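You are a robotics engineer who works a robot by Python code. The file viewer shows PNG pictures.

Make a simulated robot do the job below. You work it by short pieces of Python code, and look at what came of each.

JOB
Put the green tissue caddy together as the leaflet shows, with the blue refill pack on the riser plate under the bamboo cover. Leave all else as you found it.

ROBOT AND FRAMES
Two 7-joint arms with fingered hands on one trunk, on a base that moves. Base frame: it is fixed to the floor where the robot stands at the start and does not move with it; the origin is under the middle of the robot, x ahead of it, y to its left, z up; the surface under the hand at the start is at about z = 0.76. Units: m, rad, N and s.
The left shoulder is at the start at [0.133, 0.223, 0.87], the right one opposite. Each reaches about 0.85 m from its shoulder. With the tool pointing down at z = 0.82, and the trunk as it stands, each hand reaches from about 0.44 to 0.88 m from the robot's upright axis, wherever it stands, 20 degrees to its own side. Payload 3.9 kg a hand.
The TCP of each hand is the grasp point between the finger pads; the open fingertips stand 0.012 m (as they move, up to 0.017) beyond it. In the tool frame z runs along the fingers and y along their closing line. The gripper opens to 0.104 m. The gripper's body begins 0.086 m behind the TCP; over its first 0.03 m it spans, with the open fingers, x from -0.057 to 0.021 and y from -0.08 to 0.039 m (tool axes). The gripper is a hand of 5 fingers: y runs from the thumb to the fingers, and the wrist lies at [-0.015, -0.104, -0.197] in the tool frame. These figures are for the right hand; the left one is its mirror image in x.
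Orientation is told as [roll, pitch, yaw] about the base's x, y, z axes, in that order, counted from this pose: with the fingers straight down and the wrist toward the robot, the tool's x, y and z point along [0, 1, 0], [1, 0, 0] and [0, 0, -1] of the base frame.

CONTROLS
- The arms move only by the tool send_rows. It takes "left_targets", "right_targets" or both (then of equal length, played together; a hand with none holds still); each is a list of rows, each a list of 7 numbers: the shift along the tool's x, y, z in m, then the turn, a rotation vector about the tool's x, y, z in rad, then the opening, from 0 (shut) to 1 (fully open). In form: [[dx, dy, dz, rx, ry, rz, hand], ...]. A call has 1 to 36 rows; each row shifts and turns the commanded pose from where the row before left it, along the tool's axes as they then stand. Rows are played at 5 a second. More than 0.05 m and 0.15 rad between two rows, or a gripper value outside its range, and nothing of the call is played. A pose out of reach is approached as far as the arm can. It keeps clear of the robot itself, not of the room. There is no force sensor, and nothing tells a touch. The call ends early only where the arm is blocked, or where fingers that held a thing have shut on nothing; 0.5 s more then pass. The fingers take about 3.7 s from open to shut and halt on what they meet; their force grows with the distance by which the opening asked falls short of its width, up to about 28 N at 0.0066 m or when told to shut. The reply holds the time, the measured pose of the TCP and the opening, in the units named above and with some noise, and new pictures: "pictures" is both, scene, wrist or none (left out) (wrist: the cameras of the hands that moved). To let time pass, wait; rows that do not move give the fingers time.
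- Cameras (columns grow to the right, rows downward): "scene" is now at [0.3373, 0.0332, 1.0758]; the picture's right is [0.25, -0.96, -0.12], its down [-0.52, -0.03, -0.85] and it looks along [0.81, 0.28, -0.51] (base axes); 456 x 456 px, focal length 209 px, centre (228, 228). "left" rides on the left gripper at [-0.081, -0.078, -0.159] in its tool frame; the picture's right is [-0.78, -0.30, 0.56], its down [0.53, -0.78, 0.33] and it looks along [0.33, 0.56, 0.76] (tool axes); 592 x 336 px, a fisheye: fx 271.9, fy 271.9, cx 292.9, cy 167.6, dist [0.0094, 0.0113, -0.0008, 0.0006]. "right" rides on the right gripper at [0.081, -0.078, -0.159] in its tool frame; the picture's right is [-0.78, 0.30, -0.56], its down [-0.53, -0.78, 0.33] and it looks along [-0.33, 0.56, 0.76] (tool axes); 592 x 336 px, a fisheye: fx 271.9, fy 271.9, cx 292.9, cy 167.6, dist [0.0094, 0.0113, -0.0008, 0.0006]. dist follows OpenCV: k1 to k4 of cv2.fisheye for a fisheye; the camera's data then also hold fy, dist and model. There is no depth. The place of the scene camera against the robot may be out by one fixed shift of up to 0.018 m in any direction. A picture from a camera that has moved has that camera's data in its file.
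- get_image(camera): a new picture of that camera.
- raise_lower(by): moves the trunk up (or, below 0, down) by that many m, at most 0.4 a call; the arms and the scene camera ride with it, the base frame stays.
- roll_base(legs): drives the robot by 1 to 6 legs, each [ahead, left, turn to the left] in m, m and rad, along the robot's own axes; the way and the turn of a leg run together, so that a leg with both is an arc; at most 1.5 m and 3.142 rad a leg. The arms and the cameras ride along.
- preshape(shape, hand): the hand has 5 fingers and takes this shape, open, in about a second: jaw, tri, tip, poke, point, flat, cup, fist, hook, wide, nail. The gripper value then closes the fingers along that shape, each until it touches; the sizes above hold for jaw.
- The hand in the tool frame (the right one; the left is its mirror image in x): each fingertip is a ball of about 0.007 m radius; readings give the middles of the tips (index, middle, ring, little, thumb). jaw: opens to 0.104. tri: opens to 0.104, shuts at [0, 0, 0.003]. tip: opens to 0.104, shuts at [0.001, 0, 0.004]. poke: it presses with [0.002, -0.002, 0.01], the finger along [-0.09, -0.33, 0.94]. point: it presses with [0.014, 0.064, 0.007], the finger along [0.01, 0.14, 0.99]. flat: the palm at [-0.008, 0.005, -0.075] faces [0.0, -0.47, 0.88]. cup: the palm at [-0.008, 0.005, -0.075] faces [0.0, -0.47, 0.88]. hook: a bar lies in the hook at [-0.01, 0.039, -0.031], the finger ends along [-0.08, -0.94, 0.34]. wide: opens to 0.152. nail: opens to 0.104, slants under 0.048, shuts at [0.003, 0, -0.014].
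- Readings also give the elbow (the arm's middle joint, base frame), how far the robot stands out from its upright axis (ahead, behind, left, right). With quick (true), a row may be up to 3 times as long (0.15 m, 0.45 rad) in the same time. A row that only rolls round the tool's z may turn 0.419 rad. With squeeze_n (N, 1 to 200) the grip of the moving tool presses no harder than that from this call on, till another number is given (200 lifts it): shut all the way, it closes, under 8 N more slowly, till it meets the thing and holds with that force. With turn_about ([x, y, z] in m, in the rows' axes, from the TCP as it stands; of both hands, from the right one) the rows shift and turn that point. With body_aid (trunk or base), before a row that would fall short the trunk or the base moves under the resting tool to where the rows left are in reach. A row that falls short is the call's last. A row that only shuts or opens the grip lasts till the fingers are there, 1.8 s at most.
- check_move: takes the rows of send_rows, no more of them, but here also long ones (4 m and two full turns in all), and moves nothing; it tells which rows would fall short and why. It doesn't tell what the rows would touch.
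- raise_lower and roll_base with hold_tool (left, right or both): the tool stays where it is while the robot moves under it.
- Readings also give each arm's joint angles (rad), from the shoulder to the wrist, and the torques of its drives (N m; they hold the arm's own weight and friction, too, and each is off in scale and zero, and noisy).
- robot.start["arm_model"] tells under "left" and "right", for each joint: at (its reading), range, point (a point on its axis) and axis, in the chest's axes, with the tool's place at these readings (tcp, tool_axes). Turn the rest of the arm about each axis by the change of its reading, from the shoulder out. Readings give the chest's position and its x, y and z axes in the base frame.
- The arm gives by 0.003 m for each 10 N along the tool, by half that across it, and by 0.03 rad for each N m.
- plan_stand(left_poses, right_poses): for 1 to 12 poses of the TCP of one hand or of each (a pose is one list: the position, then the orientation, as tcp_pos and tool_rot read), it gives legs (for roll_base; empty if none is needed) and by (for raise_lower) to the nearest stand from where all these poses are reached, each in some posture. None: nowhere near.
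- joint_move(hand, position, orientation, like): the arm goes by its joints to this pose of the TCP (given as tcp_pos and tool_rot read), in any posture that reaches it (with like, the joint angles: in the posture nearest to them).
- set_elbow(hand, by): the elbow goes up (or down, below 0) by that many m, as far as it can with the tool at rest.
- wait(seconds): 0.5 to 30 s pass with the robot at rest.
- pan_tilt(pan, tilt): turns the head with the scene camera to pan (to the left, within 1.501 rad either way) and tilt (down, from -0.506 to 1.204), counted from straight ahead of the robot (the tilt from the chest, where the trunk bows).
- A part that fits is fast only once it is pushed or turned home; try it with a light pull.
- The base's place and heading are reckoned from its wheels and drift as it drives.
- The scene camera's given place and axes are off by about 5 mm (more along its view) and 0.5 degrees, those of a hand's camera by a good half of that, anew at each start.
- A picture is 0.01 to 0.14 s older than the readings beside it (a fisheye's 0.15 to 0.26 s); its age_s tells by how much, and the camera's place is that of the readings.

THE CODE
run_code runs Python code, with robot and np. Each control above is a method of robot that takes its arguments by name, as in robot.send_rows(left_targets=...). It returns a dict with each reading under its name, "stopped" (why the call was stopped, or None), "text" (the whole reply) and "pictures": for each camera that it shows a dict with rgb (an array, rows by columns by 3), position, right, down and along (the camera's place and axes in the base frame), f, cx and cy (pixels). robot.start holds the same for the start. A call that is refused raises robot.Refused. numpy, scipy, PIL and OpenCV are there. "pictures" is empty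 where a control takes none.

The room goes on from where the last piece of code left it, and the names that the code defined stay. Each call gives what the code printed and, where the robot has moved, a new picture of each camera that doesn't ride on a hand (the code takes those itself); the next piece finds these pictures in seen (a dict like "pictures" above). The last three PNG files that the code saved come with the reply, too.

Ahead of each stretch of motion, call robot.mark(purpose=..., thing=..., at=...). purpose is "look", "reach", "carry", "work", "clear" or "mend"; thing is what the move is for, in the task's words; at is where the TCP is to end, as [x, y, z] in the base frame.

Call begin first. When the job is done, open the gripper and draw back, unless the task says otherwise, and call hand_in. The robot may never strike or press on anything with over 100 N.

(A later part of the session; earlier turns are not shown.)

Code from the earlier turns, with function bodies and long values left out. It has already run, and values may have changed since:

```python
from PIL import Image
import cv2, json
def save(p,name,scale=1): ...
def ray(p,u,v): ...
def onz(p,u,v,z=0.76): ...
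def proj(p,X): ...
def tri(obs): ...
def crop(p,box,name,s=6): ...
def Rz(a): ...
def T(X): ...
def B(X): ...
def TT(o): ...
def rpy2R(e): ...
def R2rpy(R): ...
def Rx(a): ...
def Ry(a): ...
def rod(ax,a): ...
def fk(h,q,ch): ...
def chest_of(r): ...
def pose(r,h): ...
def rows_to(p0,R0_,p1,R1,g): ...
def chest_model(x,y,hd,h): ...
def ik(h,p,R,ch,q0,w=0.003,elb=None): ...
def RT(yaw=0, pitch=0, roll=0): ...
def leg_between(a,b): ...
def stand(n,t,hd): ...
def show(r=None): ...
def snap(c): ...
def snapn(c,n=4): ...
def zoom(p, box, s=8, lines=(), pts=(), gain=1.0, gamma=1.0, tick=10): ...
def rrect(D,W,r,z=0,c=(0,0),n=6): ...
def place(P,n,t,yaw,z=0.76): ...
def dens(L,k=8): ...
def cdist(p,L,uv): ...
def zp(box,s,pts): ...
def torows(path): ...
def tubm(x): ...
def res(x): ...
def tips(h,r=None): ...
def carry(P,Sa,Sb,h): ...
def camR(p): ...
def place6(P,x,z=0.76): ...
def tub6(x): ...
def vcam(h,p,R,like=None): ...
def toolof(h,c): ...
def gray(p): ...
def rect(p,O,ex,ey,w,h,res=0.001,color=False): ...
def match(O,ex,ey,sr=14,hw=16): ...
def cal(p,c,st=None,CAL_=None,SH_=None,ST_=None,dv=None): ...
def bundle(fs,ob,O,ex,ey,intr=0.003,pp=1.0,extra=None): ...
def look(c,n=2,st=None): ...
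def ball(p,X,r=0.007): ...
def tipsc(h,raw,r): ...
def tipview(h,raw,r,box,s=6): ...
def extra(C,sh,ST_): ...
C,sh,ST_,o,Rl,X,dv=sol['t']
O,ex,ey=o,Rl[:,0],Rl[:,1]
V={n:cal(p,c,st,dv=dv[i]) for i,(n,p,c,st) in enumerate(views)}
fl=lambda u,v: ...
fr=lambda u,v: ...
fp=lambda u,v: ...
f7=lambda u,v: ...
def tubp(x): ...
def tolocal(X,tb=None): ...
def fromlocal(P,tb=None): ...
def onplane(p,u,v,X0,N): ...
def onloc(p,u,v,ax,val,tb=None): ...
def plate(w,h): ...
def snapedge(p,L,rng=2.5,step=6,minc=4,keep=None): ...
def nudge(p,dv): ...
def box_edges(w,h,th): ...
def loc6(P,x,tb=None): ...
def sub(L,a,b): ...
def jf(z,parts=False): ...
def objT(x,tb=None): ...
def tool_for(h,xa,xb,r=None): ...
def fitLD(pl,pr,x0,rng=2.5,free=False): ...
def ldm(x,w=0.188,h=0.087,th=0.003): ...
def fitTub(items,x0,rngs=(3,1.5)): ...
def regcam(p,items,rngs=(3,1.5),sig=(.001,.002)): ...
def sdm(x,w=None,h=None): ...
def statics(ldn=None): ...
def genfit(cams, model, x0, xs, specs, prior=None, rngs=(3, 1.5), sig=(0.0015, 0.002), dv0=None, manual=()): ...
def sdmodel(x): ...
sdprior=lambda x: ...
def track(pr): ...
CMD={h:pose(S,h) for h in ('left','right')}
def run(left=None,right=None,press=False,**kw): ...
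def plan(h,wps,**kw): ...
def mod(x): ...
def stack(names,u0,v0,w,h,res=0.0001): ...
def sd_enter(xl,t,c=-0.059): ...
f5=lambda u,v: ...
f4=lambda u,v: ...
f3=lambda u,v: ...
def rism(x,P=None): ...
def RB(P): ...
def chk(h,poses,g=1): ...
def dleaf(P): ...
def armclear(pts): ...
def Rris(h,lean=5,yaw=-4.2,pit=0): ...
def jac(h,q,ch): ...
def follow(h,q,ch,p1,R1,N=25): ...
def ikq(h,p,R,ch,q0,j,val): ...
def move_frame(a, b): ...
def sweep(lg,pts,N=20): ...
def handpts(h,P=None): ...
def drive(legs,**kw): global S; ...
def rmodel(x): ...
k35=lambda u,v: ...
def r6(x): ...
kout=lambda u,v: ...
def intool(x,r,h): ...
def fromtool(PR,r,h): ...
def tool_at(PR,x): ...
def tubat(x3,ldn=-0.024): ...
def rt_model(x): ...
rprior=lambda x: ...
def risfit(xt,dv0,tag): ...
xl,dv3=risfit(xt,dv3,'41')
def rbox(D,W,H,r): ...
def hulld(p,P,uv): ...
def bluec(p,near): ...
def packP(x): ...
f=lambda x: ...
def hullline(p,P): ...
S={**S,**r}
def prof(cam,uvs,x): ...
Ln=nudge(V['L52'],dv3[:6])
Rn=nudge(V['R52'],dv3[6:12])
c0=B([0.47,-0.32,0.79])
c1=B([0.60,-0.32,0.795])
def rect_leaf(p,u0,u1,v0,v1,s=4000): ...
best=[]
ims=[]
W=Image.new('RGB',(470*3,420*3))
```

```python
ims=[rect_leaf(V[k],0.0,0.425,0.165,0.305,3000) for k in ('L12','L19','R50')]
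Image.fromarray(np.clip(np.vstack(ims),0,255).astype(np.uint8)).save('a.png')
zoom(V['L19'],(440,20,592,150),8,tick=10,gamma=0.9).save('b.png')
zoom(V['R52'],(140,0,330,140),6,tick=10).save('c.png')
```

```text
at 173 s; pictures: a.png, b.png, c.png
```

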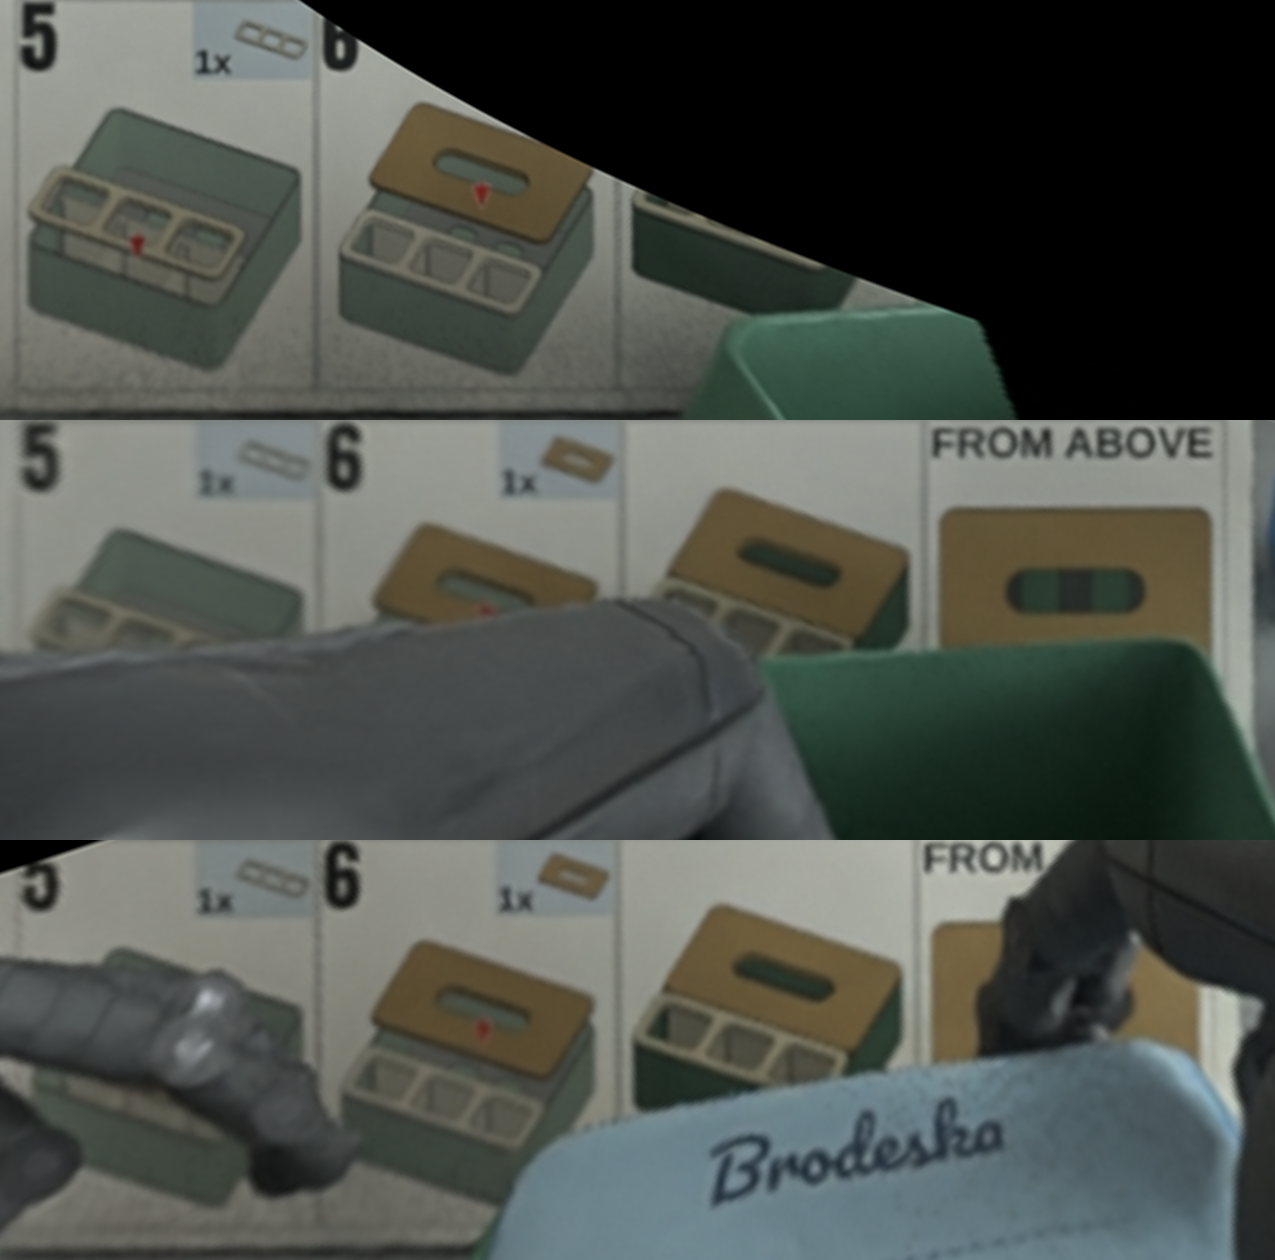

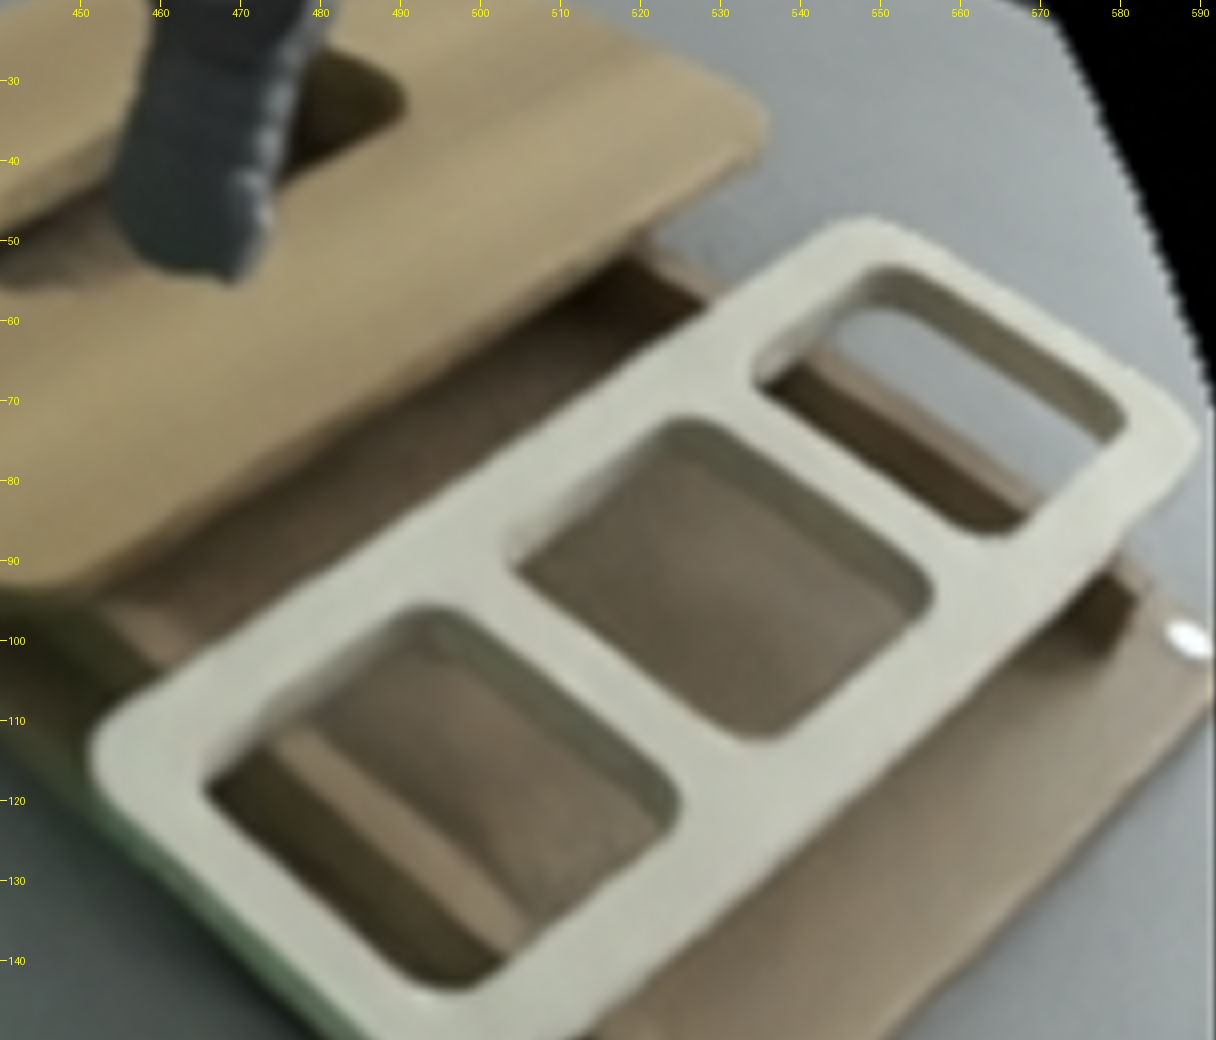

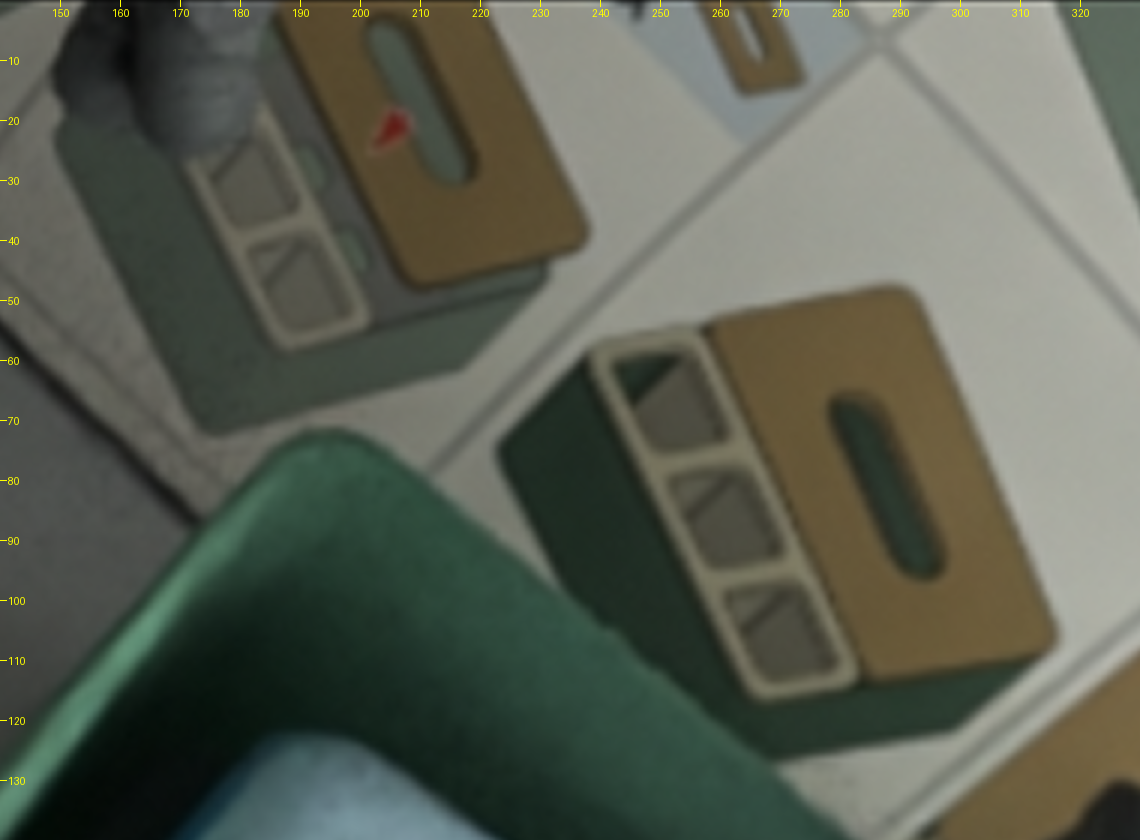

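```python
def sides(D,W,r,z,c=(0,0),m=0.001):
    a,b=D/2,W/2; c=np.array([c[0],c[1],0])
    return dict(b=np.array([[a,b-r-m,z],[a,-b+r+m,z]])+c,f=np.array([[-a,b-r-m,z],[-a,-b+r+m,z]])+c,l=np.array([[-a+r+m,b,z],[a-r-m,b,z]])+c,r=np.array([[-a+r+m,-b,z],[a-r-m,-b,z]])+c)
def frame_edges(g):
    D,W,th,wd,ww,sp,th2,ins=g; M={}
    for k,v in sides(D,W,0.012,0).items(): M['t'+k]=v
    for k,v in sides(D,W,0.012,-th).items(): M['b'+k]=v
    for k,v in sides(D-2*ins,W-2*ins,0.012,-th2).items(): M['p'+k]=v
    for i in (0,1,2):
        for k,v in sides(wd,ww,0.008,0,(0,sp*(1-i))).items(): M['w%d'%i+k]=v
        for k,v in sides(wd,ww,0.012,-th2,(0,sp*(1-i))).items(): M['u%d'%i+k]=v
    return M
def frame_lines(g):
    D,W,th,wd,ww,sp,th2,ins=g
    return [rrect(D,W,.012,0),rrect(D,W,.012,-th)]+[rrect(wd,ww,.008,0,(0,sp*i)) for i in (-1,0,1)]
g0=np.array([0.07,0.195,0.004,0.048,0.05,0.062,0.009,0.004])
# first guess from window centres
def cen(k,o,s,pts): return [(V[k],*u) for u in zp(o,s,pts)]
print(TT(cen('R0',(180,140),6,[(215,836)])+cen('L19',(440,20),8,[(443,795)])+cen('P2',(60,150),5.5,[(400,672)])))
print(TT(cen('R0',(180,140),6,[(453,838)])+cen('L19',(440,20),8,[(720,575)])+cen('P2',(60,150),5.5,[(610,560)])))
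```

```text
(array([ 0.4737, -0.2412,  0.7892]), [[0.1, 0.6], [-1.3, -0.3], [0.5, -0.0]])
(array([ 0.4748, -0.3042,  0.7886]), [[0.2, 0.4], [-0.8, 0.0], [0.2, -0.1]])
at 173 s; pictures: none, as the robot has not moved
```

```python
def frm(x): return {k:place(v,x[0],x[1],x[2],x[3]) for k,v in frame_edges(x[4:]).items()}
xF=np.r_[0.4745,-0.304,-1,0.7925,g0]
keys=['R0','P2','L19','L16','L14','L23','L10']
cams=[V[k] for k in keys]
specs=[]
inside=lambda u,v:u<586 and v>4 and (u-296)**2+(v-168)**2<305**2
for i,k in enumerate(keys):
    if k=='R0':
        kp=lambda u,v:u<248 or (v<272 and u<285)
        ks=['tb','tf','bl','w0b','w0f','w0l','w0r','w1l','w1b','w1f']
    else:
        kp=inside if k!='L23' else (lambda u,v:v<150 or u>295)
        if k=='P2': kp=None
        ks=['tb','tr','w0f','w0l','w0r','w1f','w1l','w1r','w2f','w2l','w2r','u2r','bf']+(['tl'] if k!='P2' else [])
    specs+=[(i,kk,None,kp,1.5 if kk in('u2r','w2r','tl') else 3) for kk in ks]
prior=lambda x:(x[4:]-g0)/[.01,.01,.002,.01,.01,.01,.004,.002]
xF,C,dvF=genfit(cams,frm,xF,[.01,.01,1,.01]+[.01]*8,specs,prior,rngs=(3,2,1.5),sig=(.002,.002))
ims=[]
for c in C[:6]:
    uv=proj(c,B([xF[0],xF[1],0.79]))[0]; ims.append(zoom(c,(uv[0]-78,uv[1]-65,uv[0]+78,uv[1]+65),3.2,tick=50,lines=[place(v,*xF[:4]) for v in frame_lines(xF[4:])]))
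W=Image.new('RGB',(500*3,420*2))
for i,im in enumerate(ims): W.paste(im,(500*(i%3),420*(i//3)))
W.save('a.png')
```

```text
Traceback (most recent call last):
  File "code103", line 17, in <module>
    xF,C,dvF=genfit(cams,frm,xF,[.01,.01,1,.01]+[.01]*8,specs,prior,rngs=(3,2,1.5),sig=(.002,.002))
             ~~~~~~^^^^^^^^^^^^^^^^^^^^^^^^^^^^^^^^^^^^^^^^^^^^^^^^^^^^^^^^^^^^^^^^^^^^^^^^^^^^^^^^
  File "code46", line 12, in genfit
    o=[(i,k,snapedge(C[i],sub(M[k],*ab) if ab else M[k],min(rg,mr),step=4,keep=kp)) for i,k,ab,kp,mr in specs] if rg else []
            ~~~~~~~~^^^^^^^^^^^^^^^^^^^^^^^^^^^^^^^^^^^^^^^^^^^^^^^^^^^^^^^^^^^^^^
  File "code31", line 5, in snapedge
    out=[]; a=p['img']; H,W=a.shape[:2]; os_=np.arange(-rng-1,rng+1.01,0.125)
              ~^^^^^^^
KeyError: 'img'
at 173 s; pictures: none, as the robot has not moved
```

```python
for k in V:
    if 'img' not in V[k]: V[k]['img']=V[k]['rgb'].astype(np.float32)
cams=[V[k] for k in keys]
xF,C,dvF=genfit(cams,frm,xF,[.01,.01,1,.01]+[.01]*8,specs,prior,rngs=(3,2,1.5),sig=(.002,.002))
ims=[]
for c in C[:6]:
    uv=proj(c,B([xF[0],xF[1],0.79]))[0]; ims.append(zoom(c,(uv[0]-78,uv[1]-65,uv[0]+78,uv[1]+65),3.2,tick=50,lines=[place(v,*xF[:4]) for v in frame_lines(xF[4:])]))
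W=Image.new('RGB',(500*3,420*2))
for i,im in enumerate(ims): W.paste(im,(500*(i%3),420*(i//3)))
W.save('a.png')
```

```text
[(0, 'tb', 21, -0.03, 0.17), (0, 'tf', 12, -0.0, 0.14), (0, 'bl', 8, 0.42, 0.1), (0, 'w0b', 6, 0.12, 0.14), (0, 'w0f', 6, -0.03, 0.08), (0, 'w0l', 5, -0.26, 0.07), (0, 'w0r', 5, -0.09, 0.18), (0, 'w1l', 5, -0.29, 0.25), (0, 'w1b', 5, -0.03, 0.15), (1, 'tb', 26, -0.03, 0.14), (1, 'tr', 5, -0.11, 0.13), (1, 'w0f', 7, -0.06, 0.16), (1, 'w0l', 5, -0.0, 0.1), (1, 'w0r', 4, 0.03, 0.05), (1, 'w1f', 5, -0.07, 0.12), (1, 'w1l', 4, -0.07, 0.06), (1, 'w1r', 4, -0.04, 0.13), (1, 'w2f', 4, -0.01, 0.06), (1, 'w2l', 4, 0.16, 0.07), (1, 'w2r', 4, -0.11, 0.04), (1, 'u2r', 3, 0.13, 0.11), (1, 'bf', 27, 0.05, 0.2), (2, 'tb', 26, -0.11, 0.13), (2, 'tr', 8, -0.11, 0.09), (2, 'w0f', 7, -0.01, 0.17), (2, 'w0l', 7, -0.01, 0.06), (2, 'w0r', 7, 0.02, 0.05), (2, 'w1f', 5, 0.11, 0.06), (2, 'w1l', 7, -0.13, 0.09), (2, 'w1r', 6, -0.04, 0.06), (2, 'w2f', 4, 0.0, 0.13), (2, 'w2l', 6, 0.02, 0.04), (2, 'w2r', 6, -0.0, 0.06), (2, 'u2r', 4, -0.11, 0.02), (2, 'bf', 27, 0.02, 0.33), (2, 'tl', 11, 0.14, 0.08), (3, 'tb', 24, 0.12, 0.15), (3, 'tr', 7, 0.02, 0.13), (3, 'w0f', 6, -0.21, 0.16), (3, 'w0l', 6, 0.14, 0.13), (3, 'w0r', 6, -0.03, 0.09), (3, 'w1f', 5, 0.01, 0.07), (3, 'w1l', 6, -0.05, 0.09), (3, 'w1r', 5, 0.07, 0.06), (3, 'w2f', 4, 0.12, 0.07), (3, 'w2l', 5, 0.14, 0.08), (3, 'w2r', 5, 0.19, 0.06), (3, 'u2r', 4, 0.11, 0.06), (3, 'bf', 26, -0.06, 0.19), (3, 'tl', 8, -0.28, 0.11), (4, 'tb', 27, -0.01, 0.12), (4, 'tr', 8, -0.19, 0.06), (4, 'w0f', 7, 0.09, 0.14), (4, 'w0l', 6, 0.13, 0.06), (4, 'w0r', 6, 0.13, 0.11), (4, 'w1f', 6, -0.07, 0.05), (4, 'w1l', 6, -0.05, 0.08), (4, 'w1r', 6, 0.09, 0.07), (4, 'w2f', 5, 0.01, 0.06), (4, 'w2l', 6, 0.11, 0.07), (4, 'w2r', 5, 0.06, 0.05), (4, 'u2r',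 4, -0.06, 0.03), (4, 'bf', 29, -0.0, 0.17), (4, 'tl', 9, -0.13, 0.13), (5, 'tb', 12, -0.02, 0.18), (5, 'tr', 6, 0.03, 0.09), (5, 'w0f', 5, 0.07, 0.21), (5, 'w0l', 3, 0.26, 0.11), (5, 'w0r', 5, 0.02, 0.23), (5, 'w1f', 4, 0.01, 0.07), (5, 'w1l', 5, 0.12, 0.04), (5, 'w1r', 4, -0.02, 0.12), (5, 'w2f', 3, 0.33, 0.4), (5, 'w2l', 4, 0.23, 0.09), (5, 'w2r', 4, -0.19, 0.11), (5, 'u2r', 3, 0.1, 0.16), (5, 'bf', 19, -0.07, 0.32), (5, 'tl', 5, -0.55, 0.13), (6, 'tb', 26, 0.05, 0.09), (6, 'w0f', 6, -0.07, 0.14), (6, 'w0l', 6, 0.12, 0.08), (6, 'w0r', 6, 0.07, 0.07), (6, 'w1f', 5, 0.11, 0.03), (6, 'w1l', 6, -0.03, 0.09), (6, 'w1r', 6, 0.02, 0.05), (6, 'w2l', 6, 0.06, 0.08), (6, 'bf', 19, -0.07, 0.21), (6, 'tl', 9, -0.14, 0.08)]
x [ 0.4739 -0.3048  0.3724  0.7893  0.0694  0.1968  0.0032  0.0479  0.0517  0.0631  0.0081  0.004 ] dv [-0.0012  0.0003  0.0016 -0.0001  0.0003 -0.0004  0.0002 -0.0009 -0.0001 -0.0003  0.     -0.0002 -0.001   0.001  -0.0001 -0.0008  0.0002 -0.0005  0.0011
  0.0009 -0.0048  0.0023  0.      0.0015  0.0004  0.      0.0006 -0.0004 -0.0003 -0.0002  0.0008 -0.0022 -0.0002 -0.      0.     -0.0002 -0.0005  0.
 -0.      0.      0.      0.0004]
at 173 s; pictures: a.png
```

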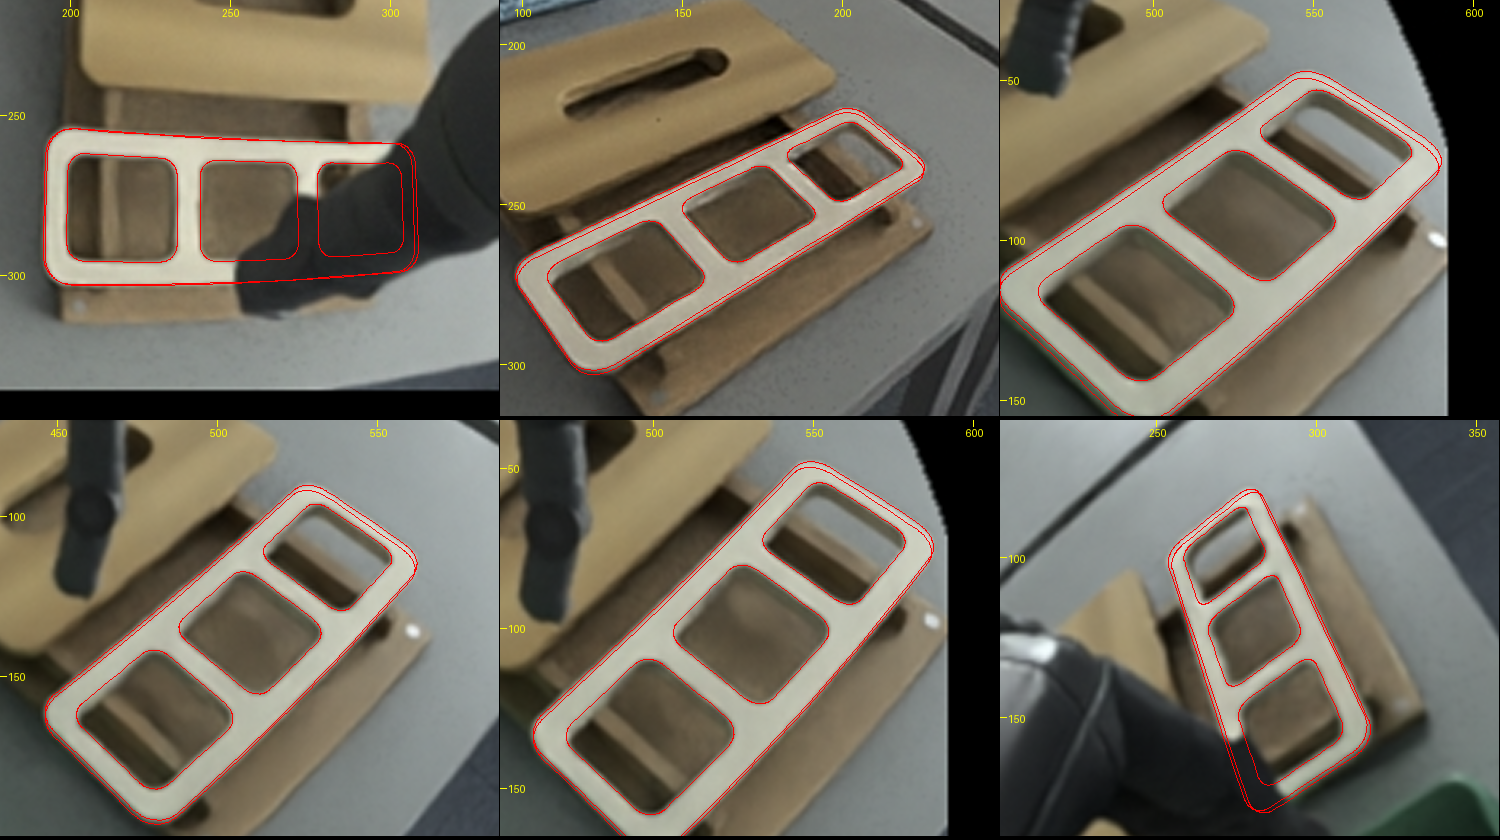

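```python
def cover_edges(g):
    D,W,th,sd,sw,so,th2,ins=g; M={}
    for k,v in sides(D,W,0.013,0).items(): M['t'+k]=v
    for k,v in sides(D,W,0.013,-th).items(): M['b'+k]=v
    for k,v in sides(D-2*ins,W-2*ins,0.013,-th2).items(): M['p'+k]=v
    for nm,z in (('s',0),('u',-th2)):
        L=sw/2-sd/2; a=np.radians(np.linspace(0,180,13))
        M[nm+'f']=np.array([[so-sd/2,L,z],[so-sd/2,-L,z]]); M[nm+'b']=np.array([[so+sd/2,L,z],[so+sd/2,-L,z]])
        M[nm+'l']=np.c_[so+sd/2*np.cos(a),L+sd/2*np.sin(a),0*a+z]; M[nm+'r']=np.c_[so+sd/2*np.cos(a),-L-sd/2*np.sin(a),0*a+z]
    return M
def cover_lines(g):
    D,W,th,sd,sw,so,th2,ins=g
    return [rrect(D,W,.013,0),rrect(D,W,.013,-th),rrect(sd,sw,sd/2-1e-5,0,(so,0))]
cvm=lambda x:{k:place(v,x[0],x[1],x[2],x[3]) for k,v in cover_edges(x[4:]).items()}
print(TT(cen('R0',(180,140),6,[(492,406)])+cen('P2',(60,150),5.5,[(432,340)])+cen('R49',(0,0),2,[(438,598)])))
gc0=np.array([0.118,0.196,0.004,0.034,0.098,0,0.009,0.004])
X0=TT(cen('R0',(180,140),6,[(496,406)])+cen('P2',(60,150),5.5,[(436,338)]))[0]
xC=np.r_[X0[0],X0[1],0,0.790,gc0]
ims=[]
for c in [C[0],C[1],C[6],C[3],V['R49'],V['P46']]:
    uv=proj(c,B([xC[0],xC[1],0.79]))[0]; ims.append(zoom(c,(uv[0]-110,uv[1]-92,uv[0]+110,uv[1]+92),2.27,tick=50,lines=[place(v,*xC[:4]) for v in cover_lines(xC[4:])]+[place(v,*xF[:4]) for v in frame_lines(xF[4:])]))
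W=Image.new('RGB',(500*3,420*2))
for i,im in enumerate(ims): W.paste(im,(500*(i%3),420*(i//3)))
W.save('a.png')
ch=chest_of(S); q0=np.array(S['right_joint angles']); ql=np.array(S['left_joint angles'])
seq=[(B([0.476,-0.302,0.88]),RT(0.4)),(B([0.476,-0.302,0.79]),RT(0.4)),(fromlocal([-0.06,0,0.89]),RT(1.4)),(fromlocal([-0.06,0,0.86]),RT(1.4,-5,-2)),(B([0.635,-0.305,0.79]),RT(0)),(fromlocal([0.073,0,0.86]),RT(1.4))]
a=np.array(S['robot x, y, heading'])
for nm,st,dz in [('same',a,0),('up',a,0.07),('back',stand(-0.06,-0.104,15.4),0),('back2',stand(-0.09,-0.08,15.4),0),('turn',stand(0.037,-0.077,-8),0)]:
    Rm_,tm_=move_frame(a,np.array(st)); c2=(Rm_@ch[0]+tm_+[0,0,dz],Rm_@ch[1]); q=q0; o=[]
    for p_,R_ in seq:
        q=follow('right',q,c2,p_,R_); o.append((round(q[3],2),round(q[5],2)))
    print(nm,np.array(o).tolist(),'left',follow('left',ql,c2,*pose(S,'left')).round(2))
```

```text
(array([ 0.5942, -0.3159,  0.7851]), [[-0.2, -1.5], [0.2, 0.2], [-0.3, 1.8]])
same [[2.33, -1.21], [2.16, -1.08], [2.15, -1.99], [2.12, -1.93], [1.61, -1.0], [1.72, -1.61]] left [ 1.04  0.53 -1.13  1.22  1.72 -0.91 -0.06]
up [[2.21, -1.11], [1.98, -0.97], [2.04, -1.8], [1.98, -1.73], [1.43, -0.83], [1.59, -1.45]] left [ 0.95  0.45 -1.11  1.05  1.76 -0.86 -0.25]
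back [[2.0, -1.3], [1.85, -1.12], [1.81, -1.78], [1.8, -1.71], [1.13, -0.94], [1.25, -1.38]] left [ 1.09  0.37 -1.09  0.92  1.8  -1.01 -0.22]
back2 [[1.88, -1.23], [1.74, -1.04], [1.77, -1.7], [1.77, -1.64], [0.92, -0.86], [1.16, -1.31]] left [ 1.52 -0.15 -0.7  -0.46  1.56 -1.15 -0.93]
turn [[2.03, -1.39], [1.88, -1.18], [1.87, -1.81], [1.86, -1.73], [1.17, -0.98], [1.32, -1.42]] left [ 0.76  1.17 -1.02  1.65  1.81 -0.63  0.1 ]
at 173 s; pictures: a.png
```

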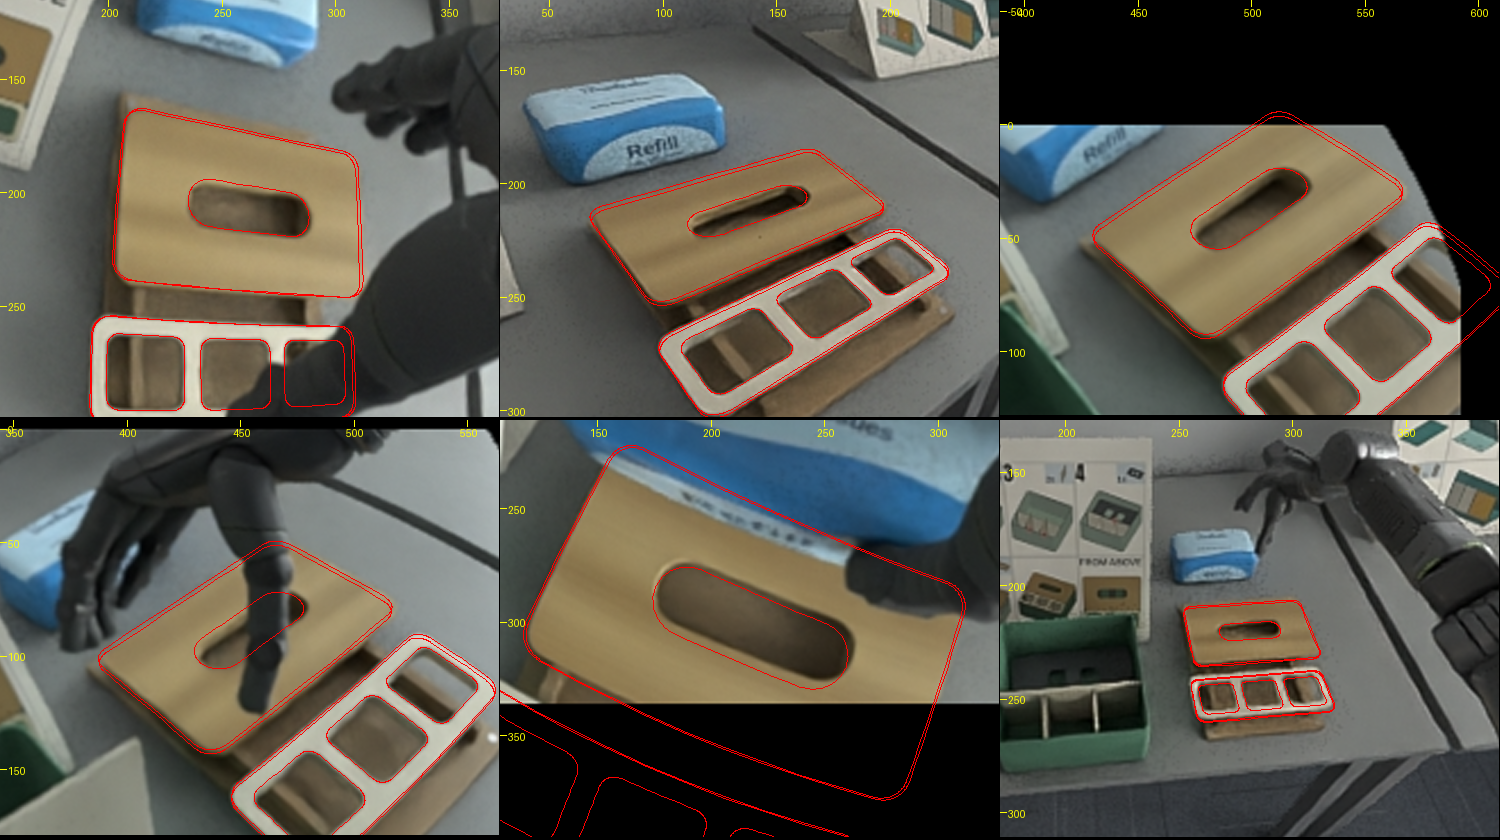

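```python
r=robot.raise_lower(by=0.07,hold_tool='left'); S={**S,**r}
for h in CMD: CMD[h]=pose(S,h)
show()
if not r['stopped'] and pose(S,'right')[0][2]>0.90:
    pg=B([0.476,-0.303,0.792]); Rg=RT(0.4,0,-2)
    robot.mark(purpose='reach',thing='white three-window frame',at=[float(v) for v in pg])
    path=plan('right',[(B([0.485,-0.25,0.90]),RT(0.4,0,-2),0.78,0.035),(pg+[0,0,0.035],Rg,0.77,0.025)],sm=3)
    run(right=path)
    print(S['right_fingertips'])
    V['R53']=look('right',2); V['L53']=look('left',2)
    FL=lambda x:[place(v,*x[:4]) for v in frame_lines(x[4:])]; CL=lambda x:[place(v,*x[:4]) for v in cover_lines(x[4:])]
    zoom(V['R53'],(0,0,592,336),2,tick=50,lines=FL(xF)+CL(xC)).save('a.png')
    zoom(V['L53'],(300,20,580,330),3.3,tick=20,lines=FL(xF)+CL(xC)+[(statics()['top'],'yellow')]).save('b.png')
```

```text
t 175.1 stopped None
left tcp(T) [0.5453 0.1252 0.8718] rpy(T) [-35.12   0.17 -19.86] w 0.0833 q [0.934, 0.442, -1.126, 1.019, 1.778, -0.857, -0.262] elb [0.1974 0.3265 1.0904]
right tcp(T) [ 0.526 -0.054  0.932] rpy(T) [-6.53  0.06  1.56] w 0.0873 q [0.529, 0.199, -0.682, 1.84, -0.084, -1.794, 0.81] elb [ 0.2928 -0.2907  0.9933]
base [ 0.037  -0.0774] 15.43 trunk [-0.38, 0.012] out [0.622, 0.309, 0.425, 0.343]
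t 178.8 stopped None
left tcp(T) [0.5453 0.1239 0.8727] rpy(T) [-35.01   0.06 -19.92] w 0.0833 q [0.937, 0.44, -1.126, 1.019, 1.778, -0.859, -0.26] elb [0.1974 0.3298 1.0925]
right tcp(T) [ 0.4759 -0.303   0.8264] rpy(T) [-2.06  0.    0.02] w 0.0808 q [-0.197, 0.742, -0.192, 2.066, 0.187, -1.18, 0.798] elb [ 0.138  -0.5032  1.0215]
base [ 0.037  -0.0774] 15.43 trunk [-0.38, 0.012] out [0.622, 0.311, 0.423, 0.521]
right meas-cmd mm [-0.1  0.  -0.6] deg [-0.06 -0.   -0.38]
[[0.0093, 0.0469, 0.0036], [-0.0089, 0.0468, 0.0038], [-0.0247, -0.0068, -0.0549], [-0.0361, -0.0083, -0.0625], [0.0004, -0.0487, 0.0032]]
at 179 s; pictures: scene, a.png, b.png
```

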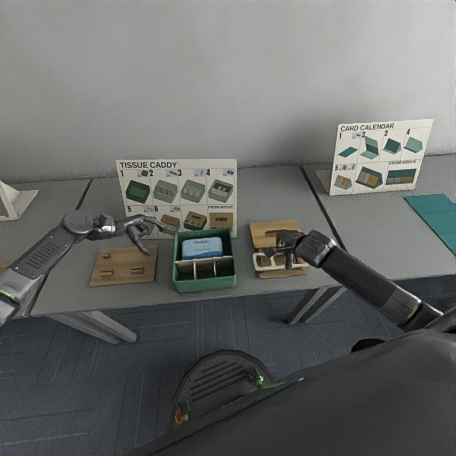

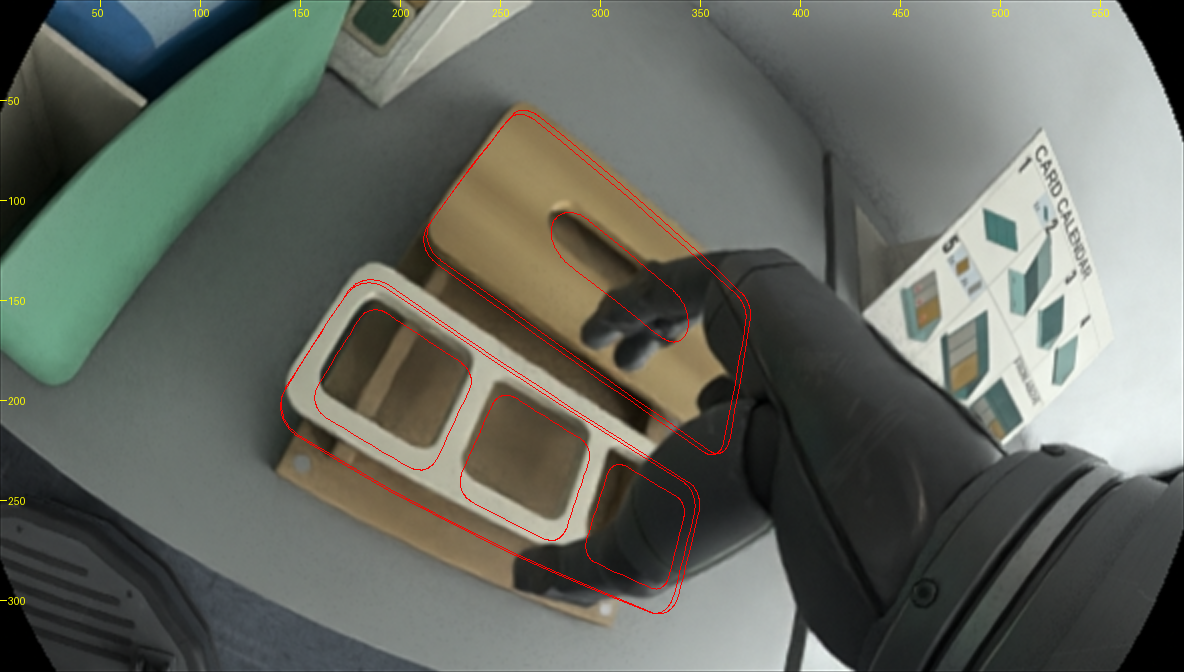

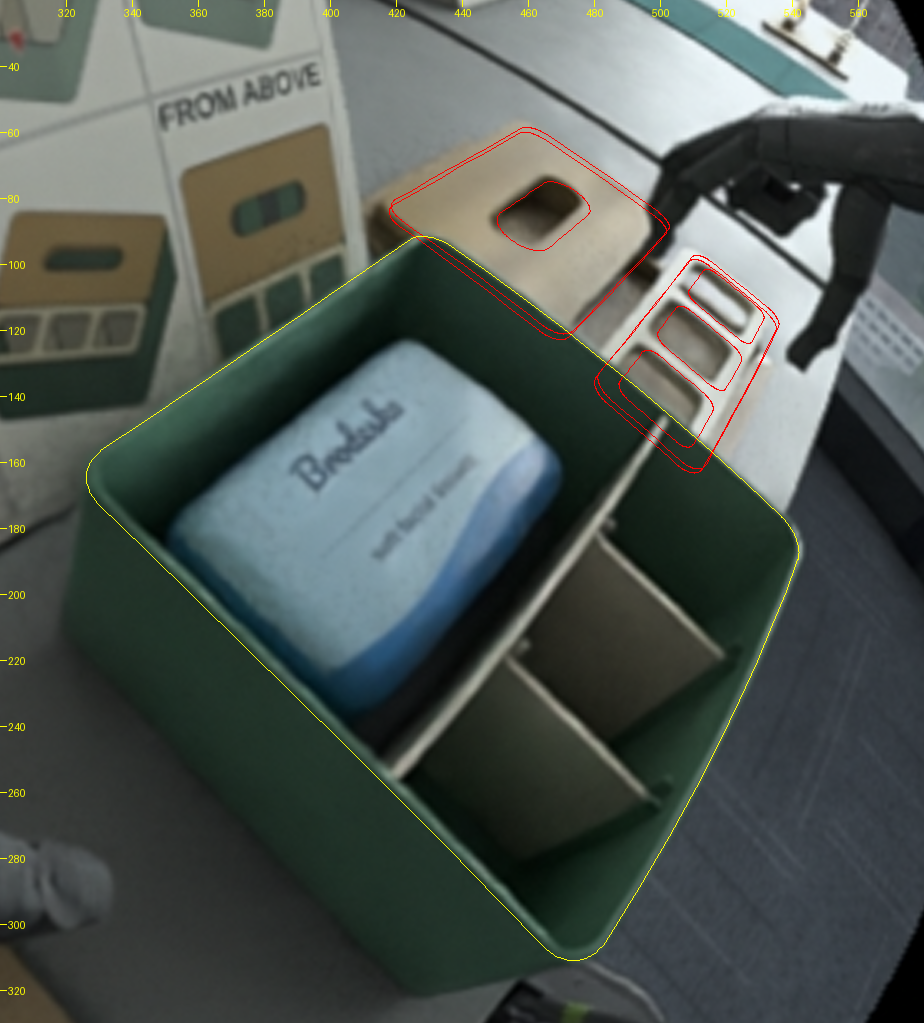

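```python
gF=xF[4:].copy()
frm4=lambda x:{k:place(v,x[0],x[1],x[2],x[3]) for k,v in frame_edges(np.r_[gF[:2]*x[4],gF[2],gF[3:6]*x[4],gF[6:]]).items()}
kpR=lambda u,v:(u<255 or v<268-(u-285)*1.1 and v<268)
kpL=lambda u,v:v<95+(u-435)*0.75-3
specs=[(0,k,None,kpR,4) for k in ['tb','bl','tf','w0f','w0l','w0r','w1f','w1l','w1r','w2l']]+[(1,k,None,kpL,2) for k in ['tb','w0r','w0f','w1l','w1r','w1f','w1b']]
x4,C4,dv4=genfit([V['R53'],V['L53']],frm4,np.r_[0.4815,-0.303,0.4,0.7893,1],[.01,.01,1,.01,.1],specs,lambda x:[(x[4]-0.993)/0.004],rngs=(4,2,1.5))
xF2=np.r_[x4[:4],gF[:2]*x4[4],gF[2],gF[3:6]*x4[4],gF[6:]]
kpR=lambda u,v:not(u>288 and v>122+max(0,330-u)*0.4 and v<190) and u<335
kp49=lambda u,v:v>235+(u-150)*0.38 and u<257
specs=[(0,k,None,kpR,4) for k in ['tb','bl','bf','sf']]+[(1,k,None,kp49,4) for k in ['tl','tf','sf','sl','sb']]+[(1,'sr',None,lambda u,v:v>295,3),(1,'tr',None,lambda u,v:v>305,3)]
kp0=lambda u,v:True
specs+=[(2,k,None,lambda u,v:v<236 or u<305,2.5) for k in ['tb','tf','tr','bl','sf','sl','sr']]+[(3,k,None,None,2.5) for k in ['tb','tr','bf','sf']]+[(4,k,None,None,2.5) for k in ['tb','tr','bf','sf','tl','sr']]
cams=[C4[0],V['R49'],C[0],C[1],C[6]]
xC2,CC,dvC=genfit(cams,cvm,xC+np.r_[.002,.001,np.zeros(10)],[.01,.01,1,.01]+[.01]*8,specs,lambda x:(x[4:]-gc0)/[.01,.01,.002,.01,.01,.01,.004,.002],rngs=(4,2,1.5),sig=(.002,.002))
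zoom(C4[0],(120,40,380,320),4,tick=20,lines=FL(xF2)+CL(xC2)).save('a.png')
zoom(C4[1],(400,40,560,170),6,tick=20,lines=FL(xF2)+CL(xC2),pts=list(tips('right'))).save('b.png')
zoom(V['R50'],(320,240,440,336),6,tick=20,lines=FL(xF2)+CL(xC2)).save('c.png')
```

```text
[(0, 'tb', 39, -0.16, 0.16), (0, 'bl', 13, 0.27, 0.13), (0, 'tf', 31, 0.36, 0.13), (0, 'w0f', 11, -0.39, 0.11), (0, 'w0l', 9, -0.01, 0.13), (0, 'w0r', 9, 0.15, 0.11), (0, 'w1f', 10, -0.15, 0.22), (0, 'w1l', 9, -0.29, 0.14), (0, 'w1r', 8, -0.07, 0.09), (0, 'w2l', 8, -0.37, 0.13), (1, 'tb', 9, -0.05, 0.19), (1, 'w0r', 4, -0.0, 0.05), (1, 'w0f', 2, 0.19, 0.13), (1, 'w1l', 4, -0.1, 0.09), (1, 'w1r', 4, 0.11, 0.07), (1, 'w1f', 2, -0.05, 0.11), (1, 'w1b', 2, 0.11, 0.15)]
x [ 0.481  -0.3019  0.9771  0.7902  0.993 ] dv [-0.0001 -0.      0.0002 -0.0015  0.0008  0.      0.0001  0.     -0.0002  0.0002  0.      0.    ]
[(0, 'tb', 21, 0.04, 0.18), (0, 'bl', 17, -0.02, 0.19), (0, 'bf', 20, -0.03, 0.44), (0, 'sf', 4, -0.61, 0.23), (1, 'tl', 17, -0.11, 0.15), (1, 'tf', 9, 0.06, 0.09), (1, 'sf', 16, -0.04, 0.08), (1, 'sl', 12, -0.33, 0.39), (1, 'sb', 15, -0.06, 0.16), (1, 'sr', 11, -0.17, 0.28), (1, 'tr', 7, -0.38, 0.39), (2, 'tb', 20, -0.07, 0.52), (2, 'tf', 23, -0.0, 0.21), (2, 'tr', 11, -0.06, 0.38), (2, 'bl', 15, 0.09, 0.11), (2, 'sf', 9, 0.06, 0.13), (2, 'sl', 8, 0.25, 0.34), (2, 'sr', 7, 0.01, 0.17), (3, 'tb', 22, 0.03, 0.25), (3, 'tr', 8, 0.03, 0.21), (3, 'bf', 24, 0.06, 0.58), (3, 'sf', 8, -0.2, 0.28), (4, 'tb', 18, -0.02, 0.17), (4, 'tr', 9, 0.03, 0.15), (4, 'bf', 24, -0.06, 0.41), (4, 'sf', 9, 0.26, 0.22), (4, 'tl', 14, -0.06, 0.13), (4, 'sr', 7, -0.13, 0.3)]
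x [ 0.5913 -0.3161  0.6537  0.7898  0.1183  0.1959  0.003   0.0323  0.0999  0.0001  0.009   0.004 ] dv [-0.0017 -0.0031 -0.0015  0.0002  0.0004 -0.0019 -0.0031 -0.001   0.0001 -0.0006  0.0002 -0.0029  0.0014  0.0018  0.0009  0.0002 -0.0003  0.0004  0.0005
  0.0008  0.0002 -0.0005 -0.0005  0.0018  0.001   0.0002 -0.0001 -0.0002 -0.0004  0.0045]
at 179 s; pictures: a.png, b.png, c.png
```

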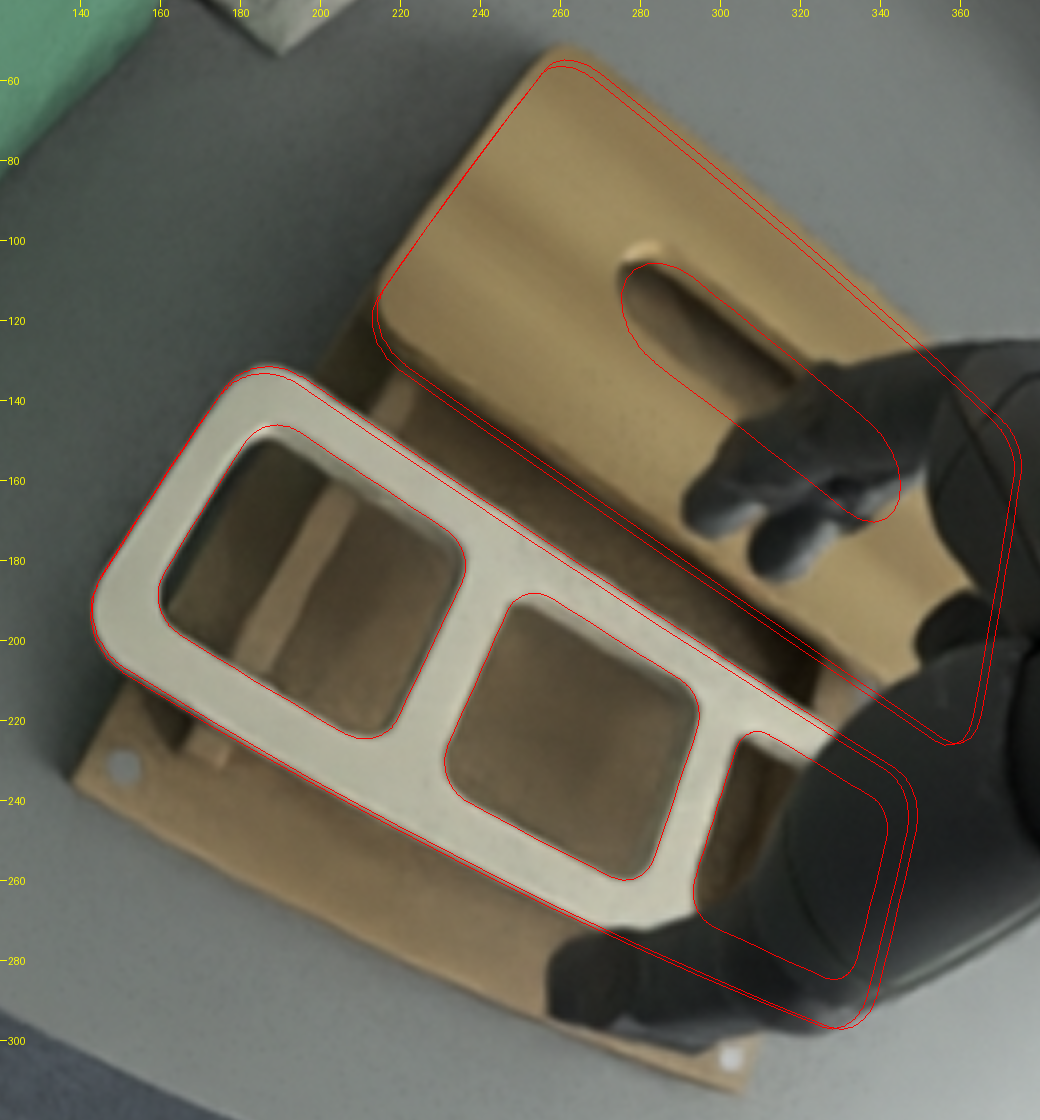

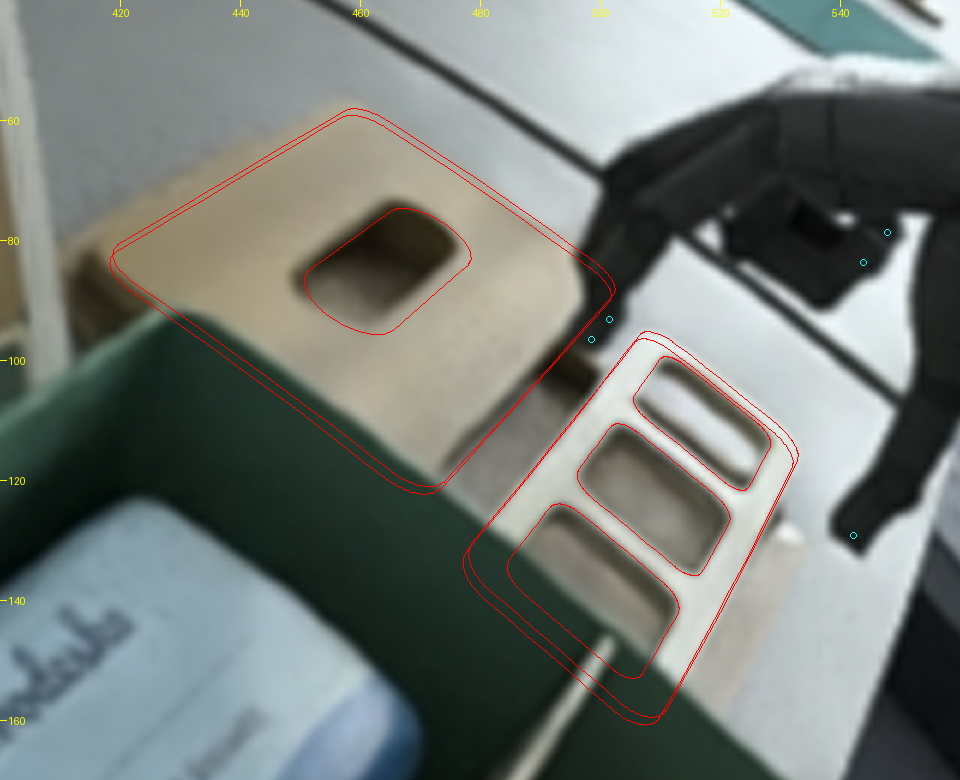

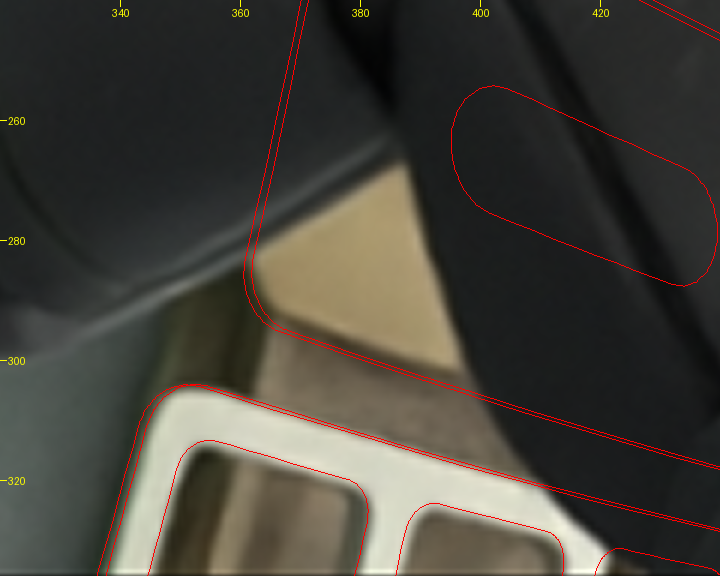

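```python
pg=B([0.4795,-0.302,0.7918]); Rg=RT(1.0,0,-1)
path=plan('right',[(pg+[0,0,0.016],Rg,0.735,0.01),(pg,Rg,0.735,0.008)],sm=2)
run(right=path)
print(T(tips('right')))
V['R54']=look('right',2); V['L54']=look('left',2)
zoom(nudge(V['R54'],dv4[:6]),(100,0,400,320),3.4,tick=20,lines=FL(xF2),pts=list(tips('right'))).save('a.png')
zoom(nudge(V['L54'],dv4[6:]),(440,50,570,170),8,tick=20,lines=FL(xF2)[:1],pts=list(tips('right')),gamma=.8).save('b.png')
```

```text
t 180.4 stopped None
left tcp(T) [0.5452 0.124  0.8729] rpy(T) [-35.01   0.06 -19.92] w 0.0833 q [0.937, 0.44, -1.126, 1.019, 1.778, -0.859, -0.26] elb [0.1974 0.3298 1.0925]
right tcp(T) [ 0.4804 -0.3029  0.7913] rpy(T) [-0.8  -0.06  0.76] w 0.0786 q [-0.201, 0.707, -0.216, 1.957, 0.168, -1.058, 0.782] elb [ 0.1328 -0.4955  1.0146]
base [ 0.037  -0.0774] 15.43 trunk [-0.38, 0.012] out [0.622, 0.311, 0.423, 0.511]
right meas-cmd mm [ 0.9 -0.9 -0.5] deg [ 0.2  -0.05 -0.24]
[[ 0.5248 -0.293   0.7874]
 [ 0.5248 -0.3117  0.7875]
 [ 0.4738 -0.3269  0.8465]
 [ 0.4725 -0.3382  0.8543]
 [ 0.4346 -0.3031  0.7884]]
at 180 s; pictures: scene, a.png, b.png
```

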